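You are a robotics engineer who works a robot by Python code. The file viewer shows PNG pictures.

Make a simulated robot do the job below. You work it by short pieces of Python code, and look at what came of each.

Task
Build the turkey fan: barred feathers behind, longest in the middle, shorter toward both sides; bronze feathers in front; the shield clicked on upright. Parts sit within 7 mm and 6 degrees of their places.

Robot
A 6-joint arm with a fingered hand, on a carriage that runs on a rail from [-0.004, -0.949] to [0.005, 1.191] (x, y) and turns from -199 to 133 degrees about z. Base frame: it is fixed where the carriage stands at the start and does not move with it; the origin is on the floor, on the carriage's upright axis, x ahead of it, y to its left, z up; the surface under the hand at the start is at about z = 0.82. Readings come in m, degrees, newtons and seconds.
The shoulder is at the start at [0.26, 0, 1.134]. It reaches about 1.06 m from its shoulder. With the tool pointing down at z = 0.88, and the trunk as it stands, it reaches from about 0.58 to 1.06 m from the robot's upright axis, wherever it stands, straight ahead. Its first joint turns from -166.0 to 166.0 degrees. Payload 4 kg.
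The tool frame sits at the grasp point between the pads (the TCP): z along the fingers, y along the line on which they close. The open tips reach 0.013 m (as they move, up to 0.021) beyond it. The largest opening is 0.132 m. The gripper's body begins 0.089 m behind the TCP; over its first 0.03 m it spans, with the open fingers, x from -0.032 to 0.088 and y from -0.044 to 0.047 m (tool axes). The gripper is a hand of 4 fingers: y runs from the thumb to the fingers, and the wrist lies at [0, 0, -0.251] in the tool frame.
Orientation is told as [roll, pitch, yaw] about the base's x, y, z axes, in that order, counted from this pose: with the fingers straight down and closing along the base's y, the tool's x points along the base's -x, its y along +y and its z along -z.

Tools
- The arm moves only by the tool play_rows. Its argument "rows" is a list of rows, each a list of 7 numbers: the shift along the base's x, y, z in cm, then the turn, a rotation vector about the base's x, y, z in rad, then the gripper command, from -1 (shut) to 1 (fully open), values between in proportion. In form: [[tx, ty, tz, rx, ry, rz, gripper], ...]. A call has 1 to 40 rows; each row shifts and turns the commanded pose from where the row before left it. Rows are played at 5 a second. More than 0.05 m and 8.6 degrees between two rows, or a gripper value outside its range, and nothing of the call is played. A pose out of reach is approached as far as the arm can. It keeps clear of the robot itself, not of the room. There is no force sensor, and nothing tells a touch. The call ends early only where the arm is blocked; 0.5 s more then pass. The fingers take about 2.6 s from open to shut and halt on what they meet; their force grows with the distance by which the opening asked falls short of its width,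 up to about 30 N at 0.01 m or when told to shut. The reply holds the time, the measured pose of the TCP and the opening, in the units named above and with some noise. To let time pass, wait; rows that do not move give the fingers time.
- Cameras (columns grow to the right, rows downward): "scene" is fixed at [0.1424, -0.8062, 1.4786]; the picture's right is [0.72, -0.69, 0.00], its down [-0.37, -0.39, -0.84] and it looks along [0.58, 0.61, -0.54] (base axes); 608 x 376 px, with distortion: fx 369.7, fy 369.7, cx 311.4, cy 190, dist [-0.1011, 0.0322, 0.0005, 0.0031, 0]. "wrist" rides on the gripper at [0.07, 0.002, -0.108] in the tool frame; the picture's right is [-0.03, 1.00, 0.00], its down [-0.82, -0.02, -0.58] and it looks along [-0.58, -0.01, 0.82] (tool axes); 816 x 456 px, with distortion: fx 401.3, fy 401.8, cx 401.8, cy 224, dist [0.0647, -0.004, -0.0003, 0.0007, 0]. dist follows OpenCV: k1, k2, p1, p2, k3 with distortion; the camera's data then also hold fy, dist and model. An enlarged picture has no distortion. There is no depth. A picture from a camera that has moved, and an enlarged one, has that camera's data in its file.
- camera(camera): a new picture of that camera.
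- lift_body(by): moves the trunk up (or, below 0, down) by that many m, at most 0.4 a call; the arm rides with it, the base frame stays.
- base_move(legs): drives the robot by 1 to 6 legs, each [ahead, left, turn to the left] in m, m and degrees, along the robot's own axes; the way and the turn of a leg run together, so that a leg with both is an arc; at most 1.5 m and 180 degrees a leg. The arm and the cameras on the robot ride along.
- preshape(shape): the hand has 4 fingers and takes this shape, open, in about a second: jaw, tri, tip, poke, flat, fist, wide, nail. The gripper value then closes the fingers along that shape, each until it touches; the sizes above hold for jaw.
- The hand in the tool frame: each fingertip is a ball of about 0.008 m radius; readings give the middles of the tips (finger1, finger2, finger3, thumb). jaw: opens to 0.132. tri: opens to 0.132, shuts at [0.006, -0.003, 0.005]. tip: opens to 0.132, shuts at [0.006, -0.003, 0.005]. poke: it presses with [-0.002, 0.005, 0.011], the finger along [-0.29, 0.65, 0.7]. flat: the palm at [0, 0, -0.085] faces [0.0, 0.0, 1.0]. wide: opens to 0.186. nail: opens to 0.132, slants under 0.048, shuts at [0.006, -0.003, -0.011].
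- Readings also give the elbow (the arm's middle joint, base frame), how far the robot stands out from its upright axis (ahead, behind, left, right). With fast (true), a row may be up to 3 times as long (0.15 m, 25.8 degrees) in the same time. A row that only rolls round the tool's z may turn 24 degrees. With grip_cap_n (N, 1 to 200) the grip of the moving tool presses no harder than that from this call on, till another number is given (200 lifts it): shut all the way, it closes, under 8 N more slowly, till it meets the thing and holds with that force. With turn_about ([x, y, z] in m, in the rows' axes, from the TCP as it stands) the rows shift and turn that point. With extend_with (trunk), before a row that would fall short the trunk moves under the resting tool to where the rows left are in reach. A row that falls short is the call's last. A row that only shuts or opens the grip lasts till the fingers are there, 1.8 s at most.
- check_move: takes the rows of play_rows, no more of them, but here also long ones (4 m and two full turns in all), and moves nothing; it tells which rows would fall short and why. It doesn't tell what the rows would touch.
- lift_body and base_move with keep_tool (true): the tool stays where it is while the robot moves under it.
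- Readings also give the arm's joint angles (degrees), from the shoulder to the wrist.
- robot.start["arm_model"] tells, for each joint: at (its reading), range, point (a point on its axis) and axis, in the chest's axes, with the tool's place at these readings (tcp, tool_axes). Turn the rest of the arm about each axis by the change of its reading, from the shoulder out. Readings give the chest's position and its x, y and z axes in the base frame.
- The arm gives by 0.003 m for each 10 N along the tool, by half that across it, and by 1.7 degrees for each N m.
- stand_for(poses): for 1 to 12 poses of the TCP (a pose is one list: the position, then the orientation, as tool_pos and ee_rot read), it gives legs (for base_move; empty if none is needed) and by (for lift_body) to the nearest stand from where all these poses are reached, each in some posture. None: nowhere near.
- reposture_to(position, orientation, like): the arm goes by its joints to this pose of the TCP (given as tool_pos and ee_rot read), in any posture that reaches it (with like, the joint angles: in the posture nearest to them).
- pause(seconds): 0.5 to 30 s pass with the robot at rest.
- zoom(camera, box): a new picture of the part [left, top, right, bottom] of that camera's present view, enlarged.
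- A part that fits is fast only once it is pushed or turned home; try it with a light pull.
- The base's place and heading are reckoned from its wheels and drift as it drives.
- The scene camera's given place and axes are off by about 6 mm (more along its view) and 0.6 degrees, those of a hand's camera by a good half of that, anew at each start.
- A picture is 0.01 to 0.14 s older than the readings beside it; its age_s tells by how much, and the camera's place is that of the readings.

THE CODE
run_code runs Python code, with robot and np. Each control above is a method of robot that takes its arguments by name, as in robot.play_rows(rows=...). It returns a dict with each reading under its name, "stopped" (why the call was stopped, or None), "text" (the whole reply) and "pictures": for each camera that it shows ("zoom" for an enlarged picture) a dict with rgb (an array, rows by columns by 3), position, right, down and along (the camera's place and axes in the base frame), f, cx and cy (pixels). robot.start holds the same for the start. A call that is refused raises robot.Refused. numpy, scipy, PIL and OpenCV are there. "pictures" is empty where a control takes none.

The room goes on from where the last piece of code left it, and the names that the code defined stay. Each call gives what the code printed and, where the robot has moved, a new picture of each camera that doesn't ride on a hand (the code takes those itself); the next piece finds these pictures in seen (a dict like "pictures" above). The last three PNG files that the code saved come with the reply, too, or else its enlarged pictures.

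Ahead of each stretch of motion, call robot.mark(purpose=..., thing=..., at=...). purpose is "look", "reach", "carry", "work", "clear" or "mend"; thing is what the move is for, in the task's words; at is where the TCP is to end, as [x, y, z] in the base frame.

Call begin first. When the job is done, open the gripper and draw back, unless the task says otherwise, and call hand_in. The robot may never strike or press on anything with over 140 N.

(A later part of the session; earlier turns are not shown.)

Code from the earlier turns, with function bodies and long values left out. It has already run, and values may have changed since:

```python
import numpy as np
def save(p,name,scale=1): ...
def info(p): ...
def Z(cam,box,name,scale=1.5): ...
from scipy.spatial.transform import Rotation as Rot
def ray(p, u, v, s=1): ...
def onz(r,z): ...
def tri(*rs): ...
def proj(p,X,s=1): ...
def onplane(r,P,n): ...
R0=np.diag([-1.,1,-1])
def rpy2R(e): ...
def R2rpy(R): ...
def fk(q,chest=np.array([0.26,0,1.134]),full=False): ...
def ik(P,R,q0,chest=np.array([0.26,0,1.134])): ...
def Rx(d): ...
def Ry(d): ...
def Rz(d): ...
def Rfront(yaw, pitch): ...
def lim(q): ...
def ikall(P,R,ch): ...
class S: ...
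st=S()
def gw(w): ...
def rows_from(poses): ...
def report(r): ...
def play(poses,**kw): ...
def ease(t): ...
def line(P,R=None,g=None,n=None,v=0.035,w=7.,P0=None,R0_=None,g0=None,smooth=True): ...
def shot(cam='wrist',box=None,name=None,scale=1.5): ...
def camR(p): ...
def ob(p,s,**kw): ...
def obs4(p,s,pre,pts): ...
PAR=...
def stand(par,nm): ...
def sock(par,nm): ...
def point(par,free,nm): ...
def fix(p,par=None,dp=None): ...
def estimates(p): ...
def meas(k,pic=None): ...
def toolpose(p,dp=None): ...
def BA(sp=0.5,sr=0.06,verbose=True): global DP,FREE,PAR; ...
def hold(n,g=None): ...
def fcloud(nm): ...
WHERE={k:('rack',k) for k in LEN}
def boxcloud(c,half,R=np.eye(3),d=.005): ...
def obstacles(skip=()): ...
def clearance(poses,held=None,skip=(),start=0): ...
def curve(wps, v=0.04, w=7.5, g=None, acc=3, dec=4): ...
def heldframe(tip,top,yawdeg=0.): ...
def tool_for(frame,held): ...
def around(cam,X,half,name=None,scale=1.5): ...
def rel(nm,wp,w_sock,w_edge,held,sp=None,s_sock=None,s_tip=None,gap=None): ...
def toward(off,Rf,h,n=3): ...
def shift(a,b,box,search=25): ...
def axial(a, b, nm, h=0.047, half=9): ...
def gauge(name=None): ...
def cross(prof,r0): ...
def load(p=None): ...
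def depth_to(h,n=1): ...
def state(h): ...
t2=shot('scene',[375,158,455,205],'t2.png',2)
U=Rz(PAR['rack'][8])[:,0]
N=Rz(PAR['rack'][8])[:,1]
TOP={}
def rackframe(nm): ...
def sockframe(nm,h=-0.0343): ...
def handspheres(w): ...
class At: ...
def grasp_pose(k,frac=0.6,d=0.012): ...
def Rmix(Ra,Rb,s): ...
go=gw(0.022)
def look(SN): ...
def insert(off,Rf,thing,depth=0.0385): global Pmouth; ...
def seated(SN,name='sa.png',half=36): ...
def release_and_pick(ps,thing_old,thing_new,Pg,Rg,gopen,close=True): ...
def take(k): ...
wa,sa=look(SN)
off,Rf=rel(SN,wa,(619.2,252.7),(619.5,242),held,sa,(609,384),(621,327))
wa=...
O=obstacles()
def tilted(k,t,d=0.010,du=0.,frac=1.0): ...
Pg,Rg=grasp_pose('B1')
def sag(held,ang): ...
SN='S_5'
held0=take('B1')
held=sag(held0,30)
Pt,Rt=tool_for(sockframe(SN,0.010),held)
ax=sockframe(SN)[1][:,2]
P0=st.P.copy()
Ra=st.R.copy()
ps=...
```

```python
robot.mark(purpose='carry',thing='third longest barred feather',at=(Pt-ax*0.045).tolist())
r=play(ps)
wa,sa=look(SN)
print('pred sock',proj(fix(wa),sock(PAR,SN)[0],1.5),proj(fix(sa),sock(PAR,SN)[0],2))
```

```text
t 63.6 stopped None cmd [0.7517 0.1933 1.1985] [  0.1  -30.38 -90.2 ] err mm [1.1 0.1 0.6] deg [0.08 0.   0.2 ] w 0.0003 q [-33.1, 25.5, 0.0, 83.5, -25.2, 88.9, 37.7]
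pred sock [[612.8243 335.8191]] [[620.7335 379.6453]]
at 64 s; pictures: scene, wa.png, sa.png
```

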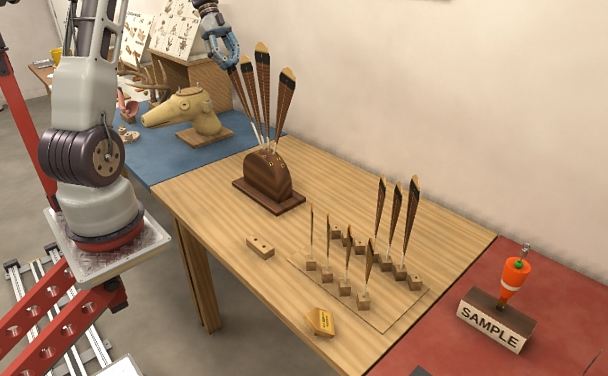

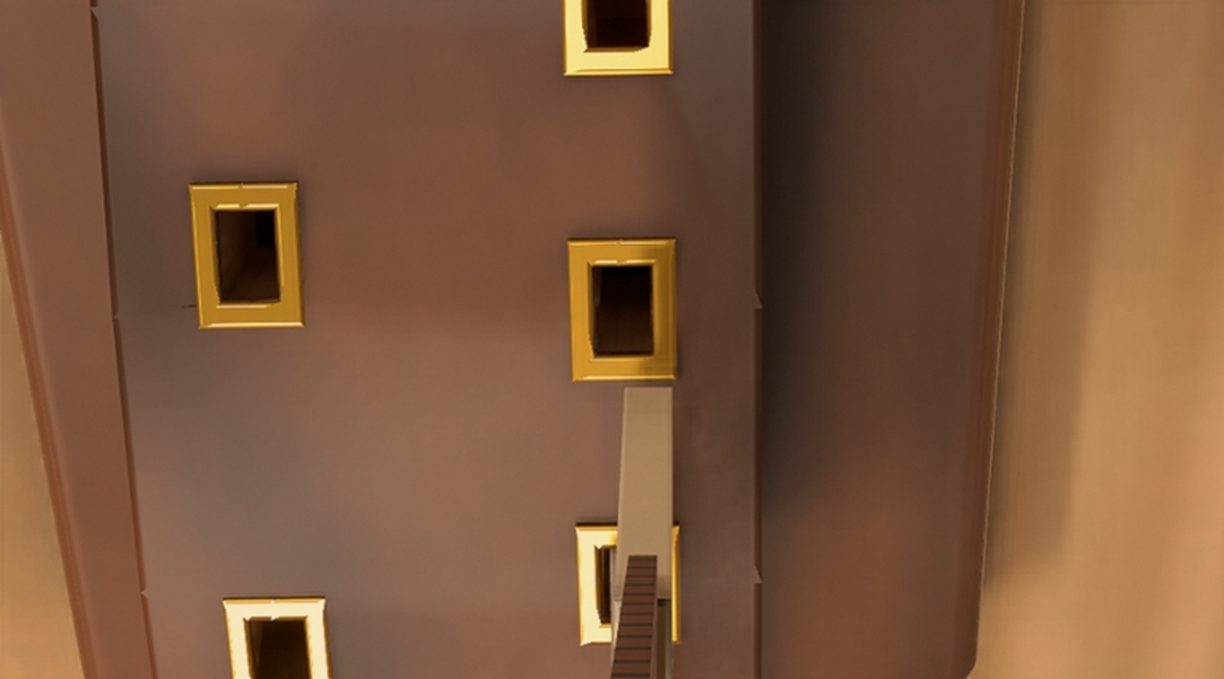

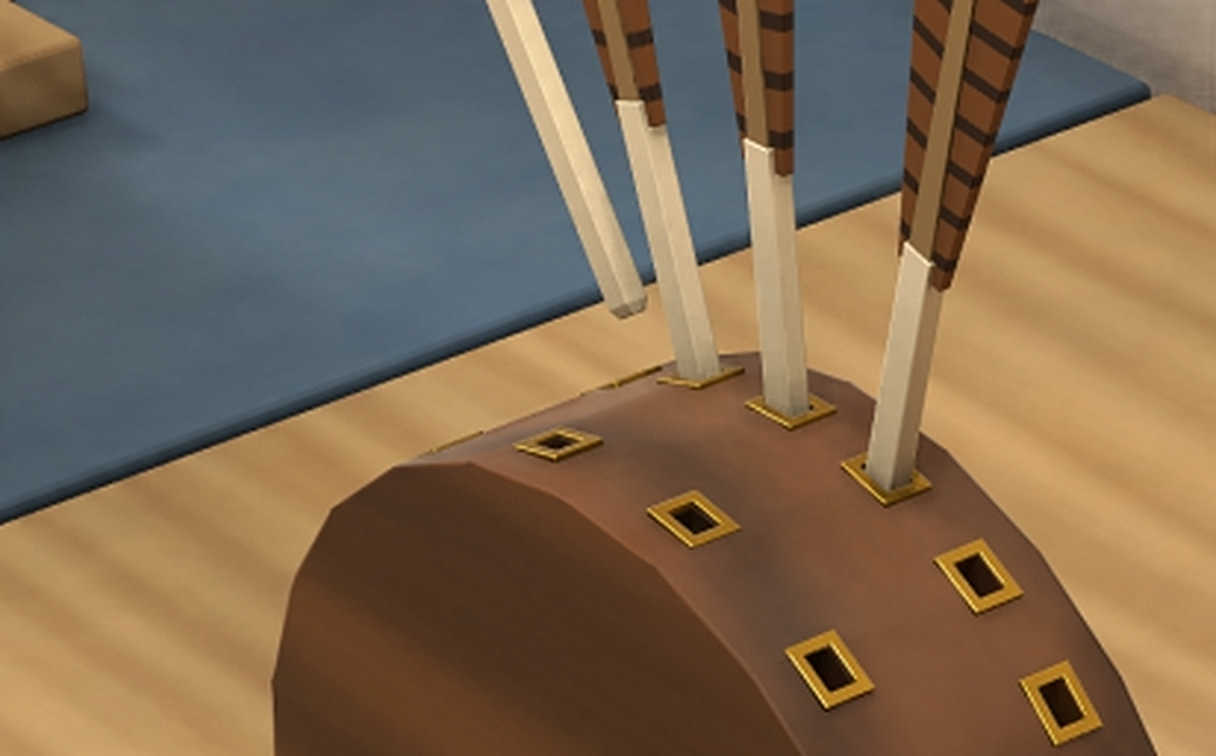

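```python
ob(wa,1.5,S_5=(623.2,309.7),F_3=(247,255),S_4=(629,585))
off,Rf=rel(SN,wa,(623.2,309.7),(648.5,388),held,sa,(622,379),(630,312))
def toward2(off,Rf,h,held,top,n=4):
    # shift the tip onto the socket's axis; the hand turns about the tip so that the feather lies along that axis
    P,R=meas(len(st.log));X0=sockframe(SN,0)[0]+Rf@off
    tipw=X0;topw=P+R@np.array(top)
    s=topw-tipw;s/=np.linalg.norm(s);rv=np.cross(s,Rf[:,2]);print('turn deg',np.degrees(rv).round(2))
    if np.linalg.norm(rv)<np.radians(0.7): rv=rv*0
    d=Rf@np.array([-off[0],-off[1],0]);dz=Rf[:,2]*(h-off[2]);P0=st.P.copy();out=[]
    for i in range(n):
        a=min(1,(i+1)/(n-1));Q=Rot.from_rotvec(rv*a).as_matrix()
        out.append((P0+(Q-np.eye(3))@(P-tipw)+d*a+dz*ease((i+1)/n),Q@st.R,st.g))
    return out
r=play(toward2(off,Rf,0.0035,held,[held0[1][0],-0.0005,0.005]))
wa,sa=look(SN)
```

```text
sock vs model [ 2.06 -0.94 -0.  ] gap kin 10.0 offset u,n,s [-7.   -2.16  9.98]
gap scene 9.6 resid px [ 3.2 -1.8] offset [-7.08 -2.16  9.58]
tilt deg about u,n,s [-0.06  0.07  0.11] tip in tool [-0.0047  0.0012  0.2678]
turn deg [ 1.51  0.29 -0.17]
t 64.9 stopped None cmd [0.7512 0.1904 1.1933] [ -0.24 -28.87 -90.2 ] err mm [0.5 0.2 0.4] deg [-0.03 -0.04 -0.28] w 0.0003 q [-32.4, 24.9, 0.0, 84.6, -24.0, 87.5, 37.4]
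at 65 s; pictures: scene, wa.png, sa.png
```

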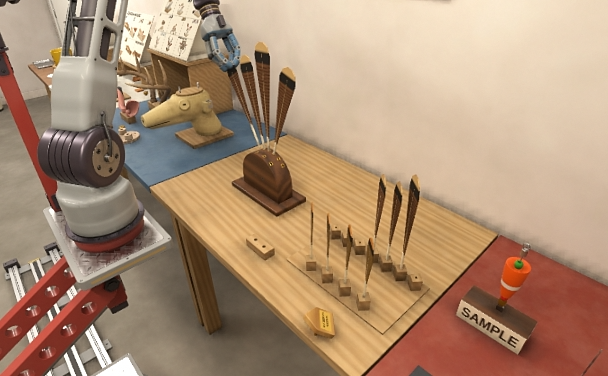

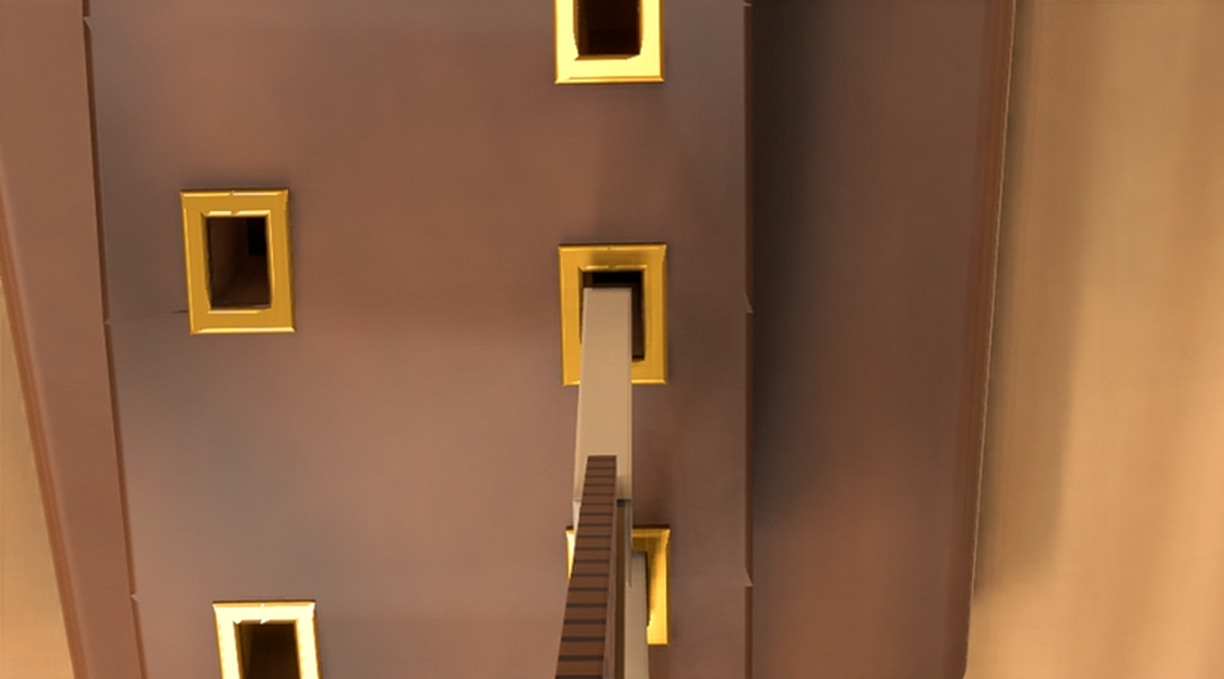

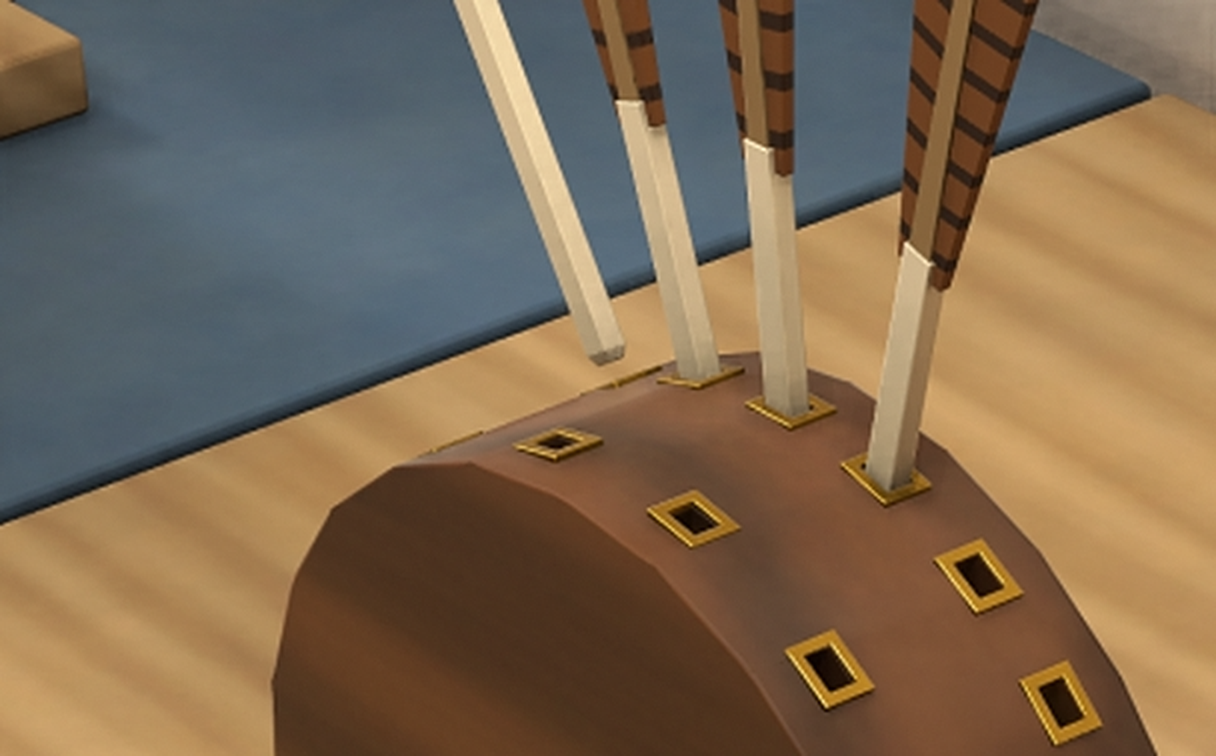

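```python
off,Rf=rel(SN,wa,(614,314),(607.5,288),held,sa,(622,379),(608,359))
if np.abs(off[:2]).max()<0.0015:
    r=insert(off,Rf,'third longest barred feather')
    p=seated(SN);wa=around('wrist',sock(PAR,SN)[0],60,'wa.png',1)
```

```text
sock vs model [ 1.91 -0.33 -0.  ] gap kin 4.8 offset u,n,s [0.1  0.43 4.68]
gap scene 3.9 resid px [ 3.4 -1.7] offset [-0.06  0.45  3.78]
tilt deg about u,n,s [ 0.32 -1.43 -0.1 ] tip in tool [-0.0047  0.0012  0.2683]
t 66.7 stopped None cmd [0.7515 0.1694 1.1566] [ -0.24 -28.87 -90.2 ] err mm [0.6 0.7 3.3] deg [-0.03 -0.12 -0.03] w 0.0003 q [-30.7, 24.9, 0.0, 89.9, -24.7, 81.8, 38.2]
at 67 s; pictures: scene, sa.png, wa.png
```

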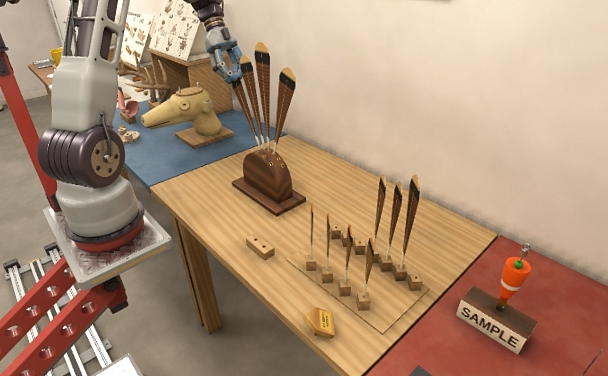

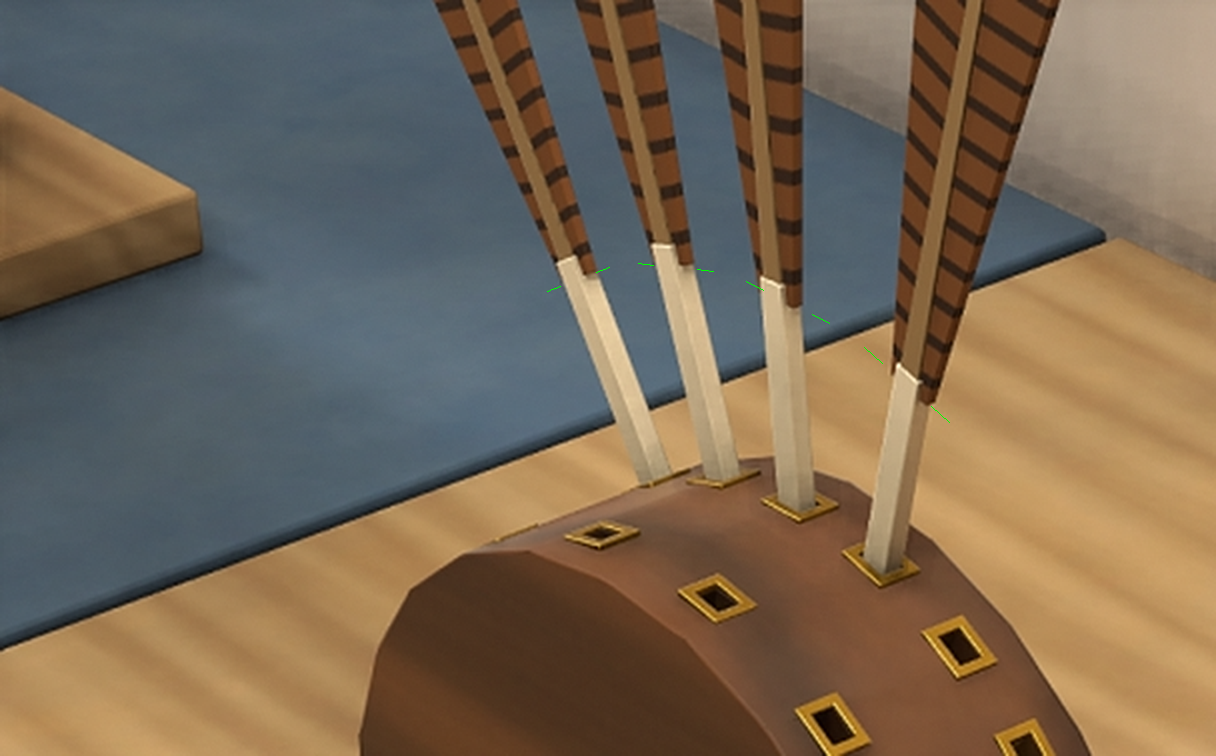

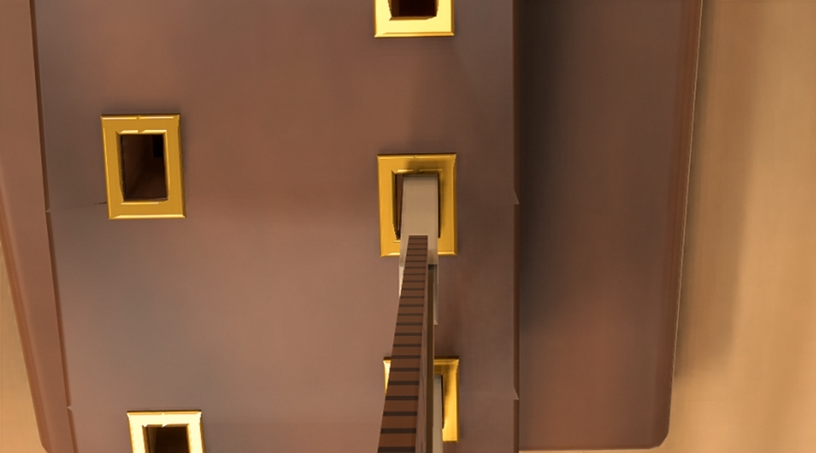

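```python
WHERE['B1']=('sock','S_5')
oldtop={k:TOP[k]-stand(PAR,k) for k in TOP}
BA(verbose=False);print(PAR)
U=Rz(PAR['rack'][8])[:,0];N=Rz(PAR['rack'][8])[:,1];RG=Rz(PAR['rack'][8]-180)@R0
hz={'B5':0.2495,'B4':0.2147,'B3':0.2147}
for k,c in {'B3':(138,295),'B4':(380,407),'B5':(633,306)}.items():
    X=onplane(ray(fix(t2),*c,2),stand(PAR,k)+U*oldtop[k].dot(U),U);print(k,TOP[k],X,(X-stand(PAR,k))@N,X[2]-PAR['rack'][2]);TOP[k]=X
Pg,Rg=grasp_pose('B5',d=0.0125);ax=Rf[:,2];Ra=st.R.copy()
with At((st.P,st.R,go)):
    ps=curve([(st.P+ax*0.04,Ra),([0.68,0.15,1.21],Rmix(Ra,Rg,0.15)),([0.655,-0.02,1.215],Rmix(Ra,Rg,0.45)),([0.68,-0.28,1.20],Rmix(Ra,Rg,0.85)),(Pg+[-0.005,0.022,0.058],Rg),(Pg+[0,0,0.024],Rg),(Pg,Rg)],v=0.045)
    clearance(ps)
print(Pg,robot.check_move(rows=rows_from(ps))['text'])
```

```text
{'sc': array([ 4.5488,  1.2943, -6.0036, -0.2668, -0.261 ,  0.1862]), 'wc': array([ 3.1026,  4.4747, -1.7664,  0.2071, -0.3878, -0.3935]), 'rack': array([ 0.6038, -0.3314,  0.8562, -0.3425,  0.0551,  0.13  ,  0.0402,  0.0419, 49.473 ,  0.012 ]), 'mount': array([ 0.7517,  0.0084,  0.8793, -0.2924,  0.0908, 14.9114,  0.0321, 10.9253, 32.8644,  0.0908,  0.0443,  0.0182,  0.0155])}
B3 [ 0.7339 -0.4199  1.0722] [ 0.7341 -0.4209  1.0716] -0.0025882257509337913 0.21541821744238832
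B4 [ 0.7356 -0.4613  1.072 ] [ 0.7352 -0.4619  1.0707] -0.0030146614979224794 0.2144584567145308
B5 [ 0.7296 -0.4991  1.1068] [ 0.7293 -0.4999  1.1058] 0.003784911469787242 0.2496321352969032
23 rows; [(('hand', 'B5'), 9, 21), (('hand', 'B1'), 10, 0), (('hand', 'B4'), 10, 22), (('hand', 'B0'), 28, 3), (('hand', 'B2'), 36, 9), (('hand', 'B3'), 39, 22)]
[ 0.7311 -0.5002  1.0933] every row is in reach
fingertips at the last pose, as now bent (base frame): [[0.748, -0.491, 1.089], [0.725, -0.518, 1.09], [0.716, -0.511, 1.09], [0.74, -0.483, 1.09]]
at 67 s; pictures: scene
```

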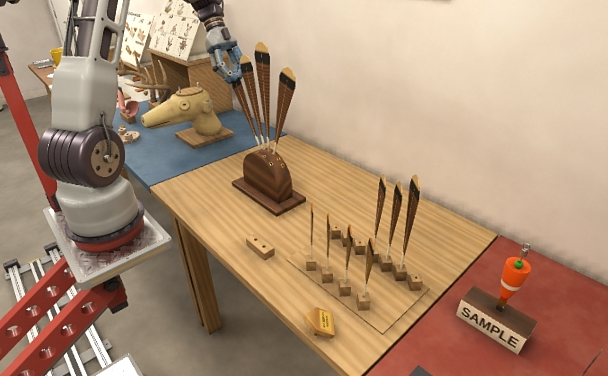

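```python
r=release_and_pick(ps,'third longest barred feather','other third longest barred feather',Pg,Rg,go)
w=shot(name='w.png',scale=1)
wq=around('wrist',stand(PAR,'B5'),68,'wa.png')
def tip_from_stand(k,wq,c):
    # in-hand tip from the quill's near edge at the stand's top
    P,R=toolpose(wq);X=onz(ray(fix(wq),*c,1.5),PAR['rack'][2])-U*0.003-[0,0,0.028]
    return R.T@(X-P)
print(proj(fix(wq),stand(PAR,'B5')+U*0.003,1.5))
```

```text
t 68.3 stopped None cmd [0.7515 0.1694 1.1566] [ -0.24 -28.87 -90.2 ] err mm [-0.8 -0.5  0.6] deg [-0.03  0.05 -0.22] w 0.0223 q [-30.6, 24.9, 0.0, 90.4, -24.7, 81.5, 38.3]
t 74.8 stopped None cmd [ 0.7311 -0.5002  1.0933] [   0.      0.   -130.53] err mm [-0.7  0.3  0.9] deg [-0.14 -0.01  0.13] w 0.0002 q [46.8, 42.4, 0.0, 65.1, -0.1, 72.5, -6.3]
[[0.0184, 0.0061, 0.0051], [-0.0188, 0.0074, 0.0056], [-0.0184, -0.005, 0.005], [0.0193, -0.0057, 0.0051]]
[[609.6117 298.2807]]
at 75 s; pictures: scene, w.png, wa.png
```

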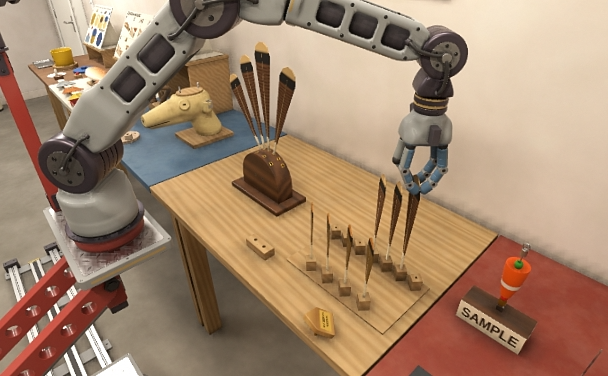

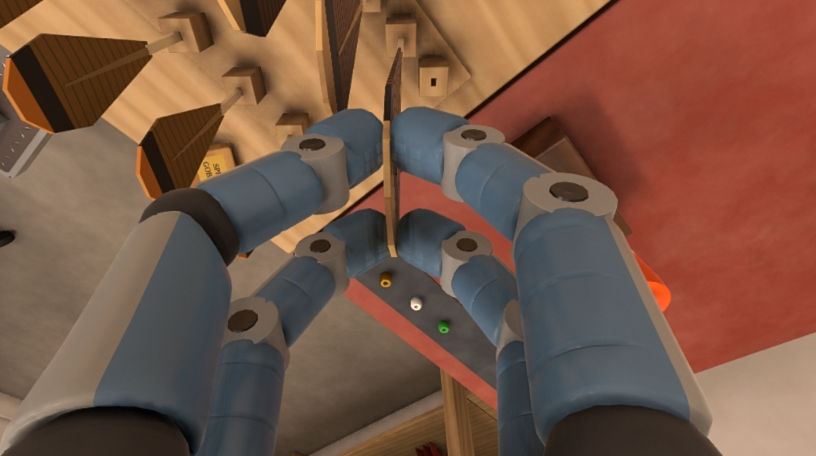

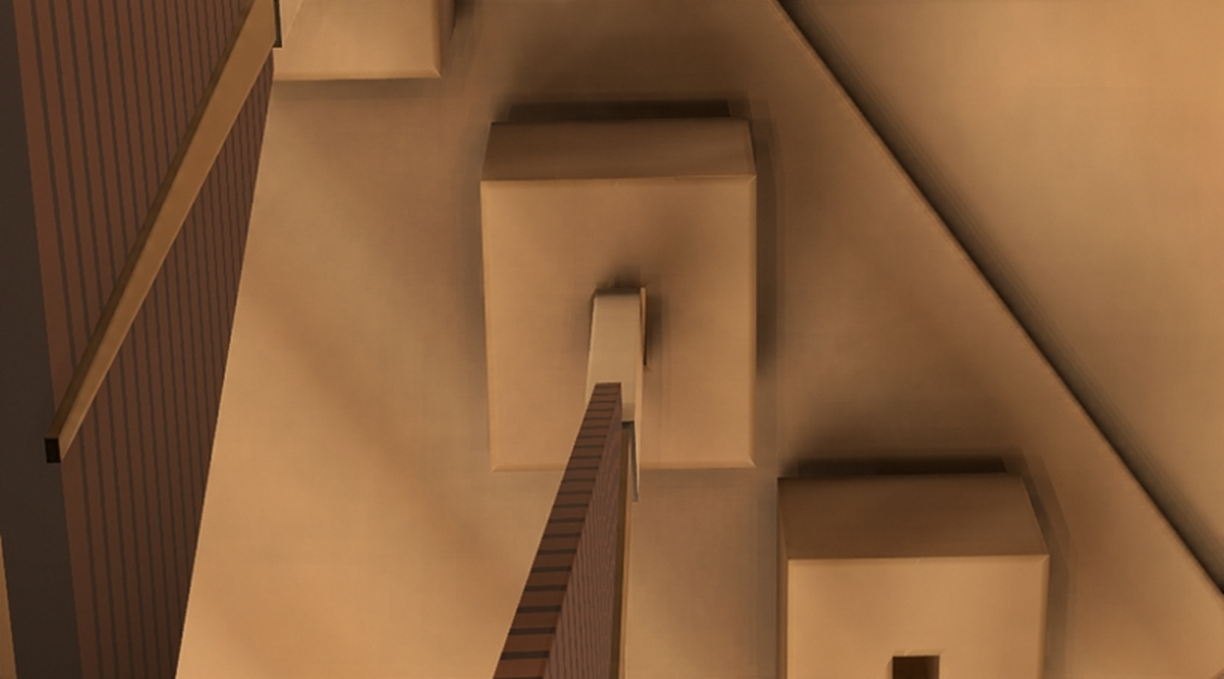

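```python
obs4(wq,1.5,'B5',[(481,182),(756,177),(754,465),(493,471)])
obs4(wq,1.5,'B6',[(786,560),(1049,556),None,None])
tip=tip_from_stand('B5',wq,(617.5,293));print(tip)
WHERE['B5']=('hand',None)
top=[tip[0],-0.0005,0.005]
held0=('B5',*heldframe(tip,top));held=('B5',*heldframe(tip+[0,-0.0015,0],top));SN='S_1'
Pt,Rt=tool_for(sockframe(SN,0.010),held);ax=sockframe(SN)[1][:,2];print(Pt,R2rpy(Rt))
P0=st.P.copy();Ra=st.R.copy()
ps=curve([(P0+[0,0,0.045],Ra),([0.69,-0.522,1.18],Ra),([0.668,-0.45,1.23],Rmix(Ra,Rt,0.1)),([0.685,-0.33,1.245],Rmix(Ra,Rt,0.5)),(Pt+[-0.022,-0.04,0.008],Rmix(Ra,Rt,0.95)),(Pt,Rt)],v=0.04)
clearance(ps,held0,start=2)
print(robot.check_move(rows=rows_from(ps))['text'])
```

```text
[0.0019 0.0039 0.2658]
[ 0.7514 -0.1756  1.1963] [ -0.6375  29.8228 -90.2924]
17 rows; [(('held', 'stands'), 7, 2), (('held', 'mount'), 11, 16), (('held', 'B4'), 17, 3), (('held', 'B6'), 20, 16), (('held', 'B3'), 37, 6), (('held', 'table'), 38, 2)]
every row is in reach
fingertips at the last pose, as now bent (base frame): [[0.757, -0.157, 1.202], [0.758, -0.189, 1.184], [0.746, -0.189, 1.184], [0.745, -0.157, 1.203]]
at 75 s; pictures: scene
```

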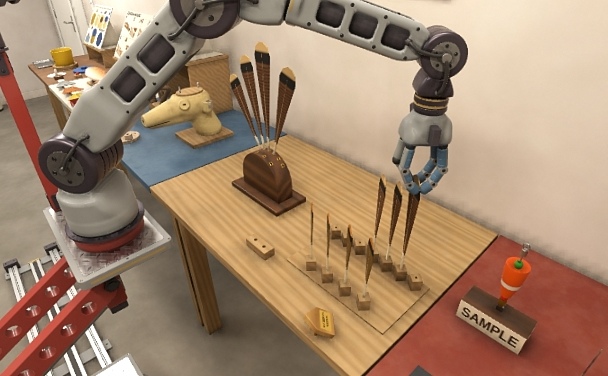

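```python
robot.mark(purpose='carry',thing='other third longest barred feather',at=(Pt-ax*0.045).tolist())
r=play(ps)
wa,sa=look(SN)
print('pred sock',proj(fix(wa),sock(PAR,SN)[0],1.5),proj(fix(sa),sock(PAR,SN)[0],2))
```

```text
t 78.7 stopped None cmd [ 0.7514 -0.1756  1.1963] [ -0.64  29.82 -90.29] err mm [-0.8  0.9 -1. ] deg [-0.12 -0.12 -0.08] w 0.0002 q [31.3, 24.0, 0.0, 85.9, 24.9, 87.2, -36.2]
pred sock [[611.4164 318.7284]] [[604.4755 386.3121]]
at 79 s; pictures: scene, wa.png, sa.png
```

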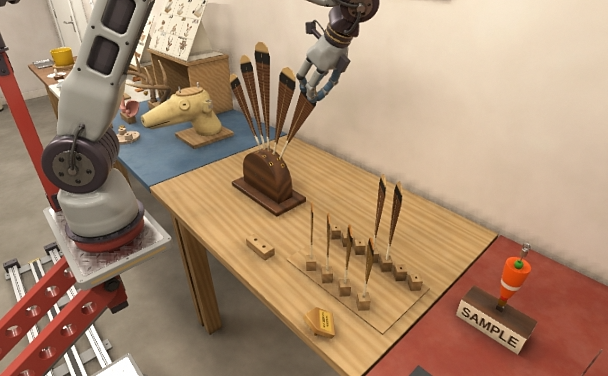

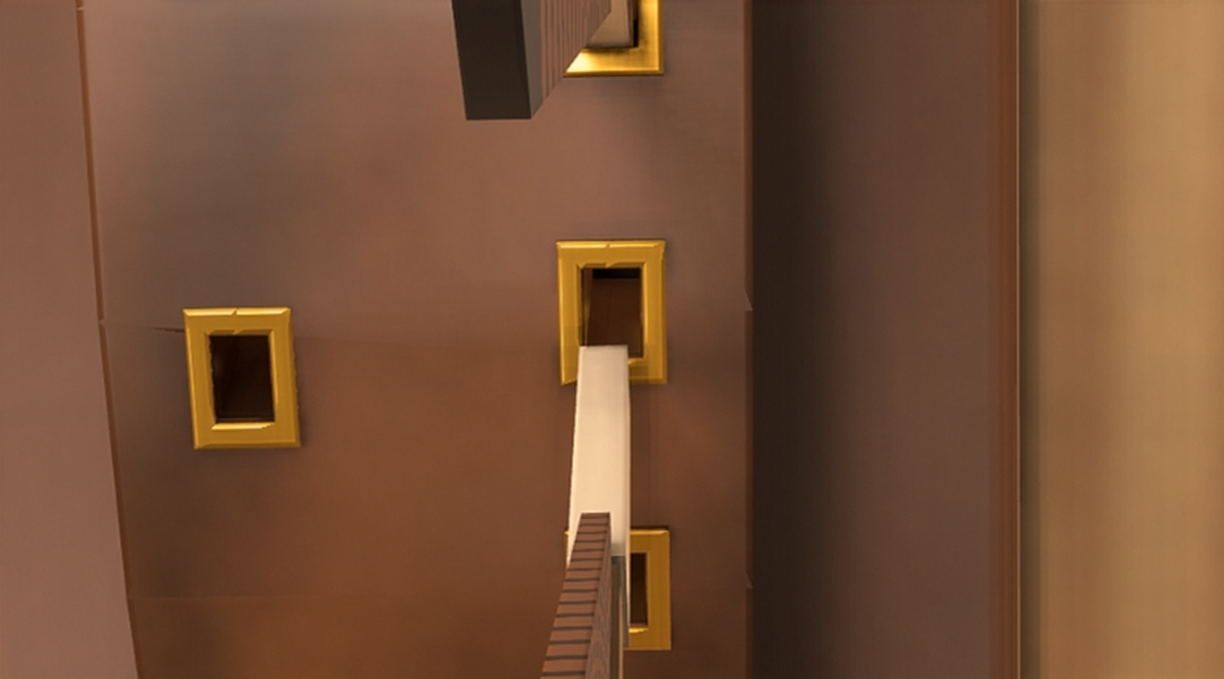

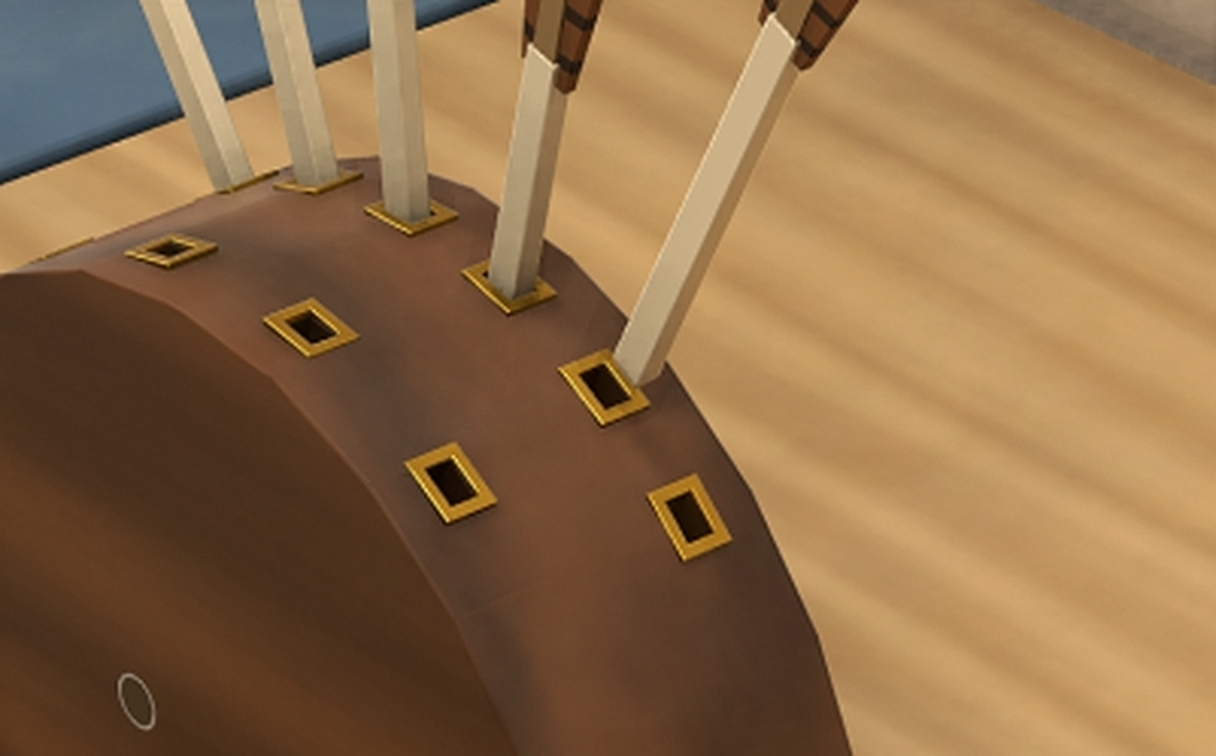

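```python
ob(wa,1.5,S_1=(612.5,311.7),F_0=(242,377.5))
off,Rf=rel(SN,wa,(612.5,311.7),(603.5,346),held,sa,(604,387),(637,367))
r=play(toward(off,Rf,0.003))
wa,sa=look(SN)
```

```text
sock vs model [ 0.55 -0.1  -0.  ] gap kin 9.5 offset u,n,s [-3.71  0.61  9.52]
gap scene 9.9 resid px [-3.1 -1. ] offset [-3.63  0.6   9.92]
tilt deg about u,n,s [-0.16  0.11  0.03] tip in tool [-0.0013  0.0017  0.2654]
t 79.7 stopped None cmd [ 0.752  -0.169   1.1921] [ -0.64  29.82 -90.29] err mm [0.  0.3 1.9] deg [-0.02 -0.29 -0.18] w 0.0002 q [30.8, 23.8, 0.0, 86.9, 25.1, 86.3, -36.0]
at 80 s; pictures: scene, wa.png, sa.png
```

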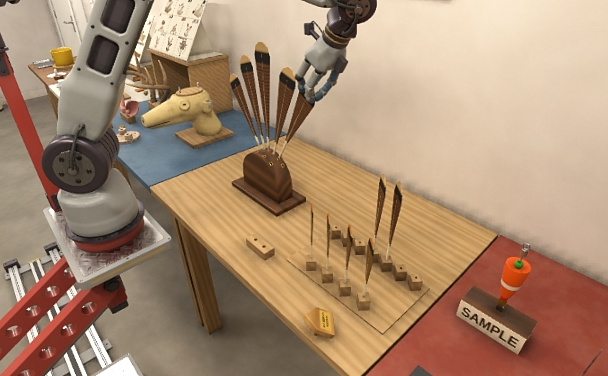

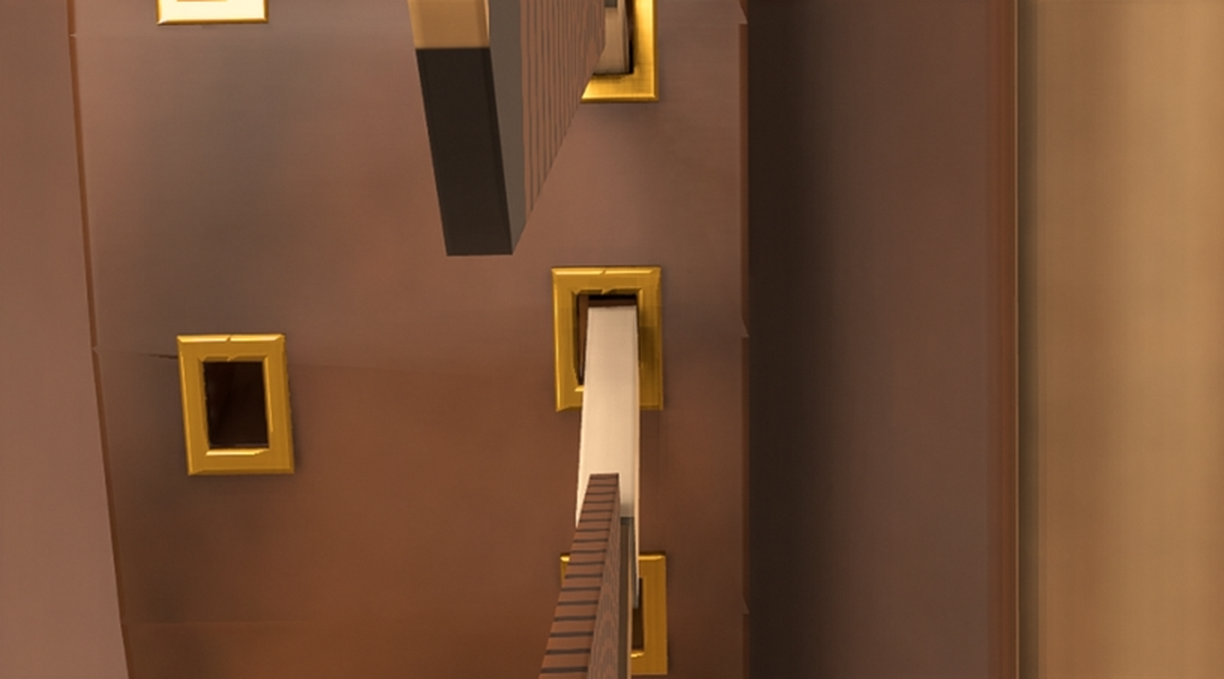

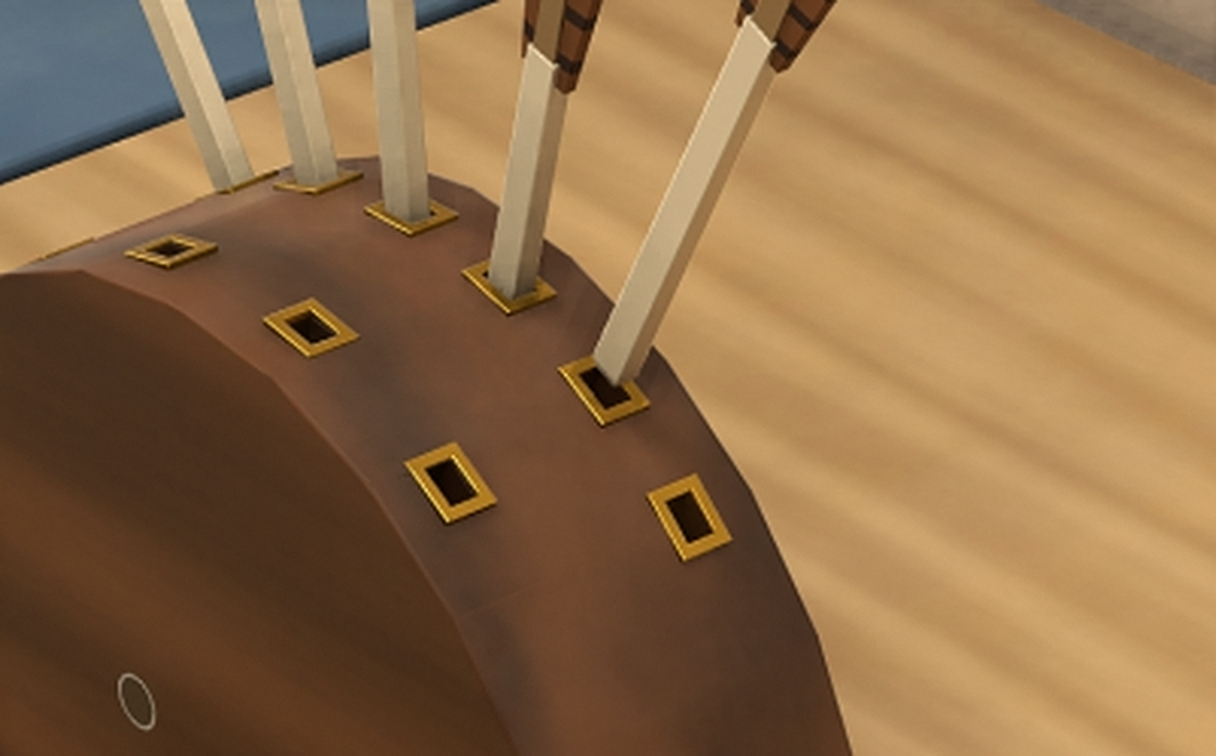

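```python
off,Rf=rel(SN,wa,(608.5,338.5),(612.5,307),held,sa,(604,387),(616,368))
if np.abs(off[:2]).max()<0.0015:
    r=insert(off,Rf,'other third longest barred feather')
    p=seated(SN);wa=around('wrist',sock(PAR,SN)[0],60,'wa.png',1)
```

```text
sock vs model [0.   0.33 0.  ] gap kin 3.4 offset u,n,s [ 0.27 -0.48  3.41]
gap scene 4.1 resid px [-3.1 -0.9] offset [ 0.41 -0.5   4.11]
tilt deg about u,n,s [-0.21  0.06 -0.06] tip in tool [-0.0013  0.0016  0.2651]
t 81.7 stopped None cmd [ 0.7516 -0.1482  1.1549] [ -0.64  29.82 -90.29] err mm [-0.3 -2.2  5.3] deg [-0.22 -0.38 -0.22] w 0.0002 q [29.2, 23.7, 0.0, 92.2, 26.0, 80.8, -37.0]
at 82 s; pictures: scene, sa.png, wa.png
```

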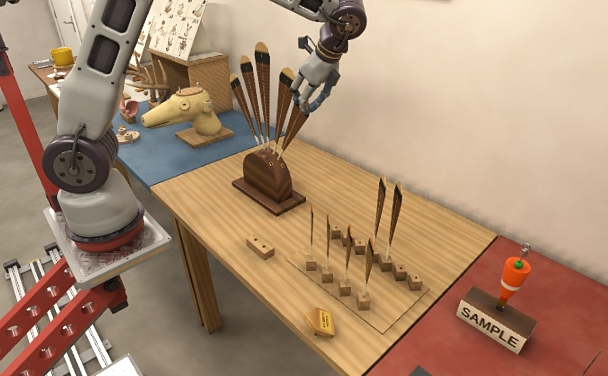

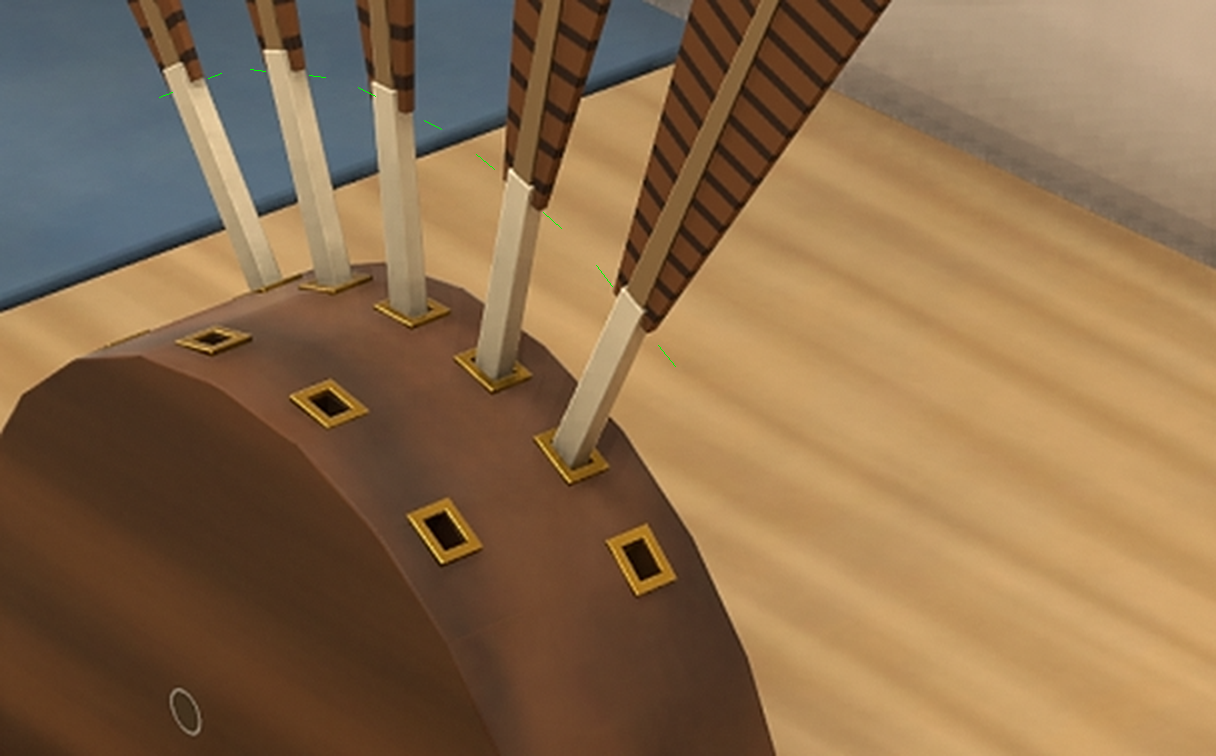

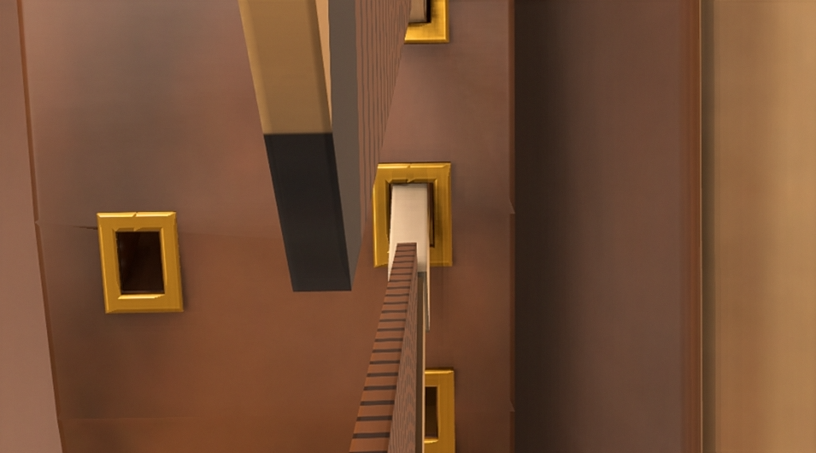

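```python
WHERE['B5']=('sock','S_1')
Pg,Rg=tilted('B4',8,0.012,-0.003);ax=Rf[:,2];Ra=st.R.copy()
Ppre=Pg+[0,0,0.032]
with At((st.P,st.R,go)):
    ps=curve([(st.P+ax*0.04,Ra),([0.742,-0.30,1.165],Rmix(Ra,Rg,0.5)),(Ppre+[0,0.025,0.022],Rg),(Ppre,Rg)],v=0.04,g=lambda s: go+(gw(0.012)-go)*np.clip((s-0.4)/0.3,0,1))
    clearance(ps)
r=release_and_pick(ps,'other third longest barred feather','shortest barred feather',Pg,Rg,go,close=False)
w=shot(name='w.png',scale=1.5)
wq=shot('wrist',[310,50,490,250],'wa.png')
sq=around('scene',TOP['B4']+[0,0,0.01],36,'sa.png',2)
```

```text
13 rows; [(('hand', 'B5'), 10, 1), (('hand', 'B4'), 13, 12), (('hand', 'B3'), 15, 12), (('hand', 'B6'), 29, 1)]
t 83.1 stopped None cmd [ 0.7516 -0.1482  1.1549] [ -0.64  29.82 -90.29] err mm [0.5 0.4 0.5] deg [-0.12 -0.12 -0.18] w 0.0234 q [29.0, 23.8, 0.0, 92.6, 26.0, 80.4, -37.0]
t 86.1 stopped None cmd [ 0.7329 -0.4645  1.0906] [   0.      8.   -130.53] err mm [-0.  -1.1  1.4] deg [-0.08  0.06  0.13] w 0.0123 q [47.6, 39.4, 0.0, 71.4, 8.4, 70.4, -10.2]
[[0.018, 0.0137, 0.0046], [-0.0179, 0.0139, 0.0058], [-0.0177, -0.0141, 0.0053], [0.0195, -0.0143, 0.0057]]
at 86 s; pictures: scene, w.png, wa.png, sa.png
```

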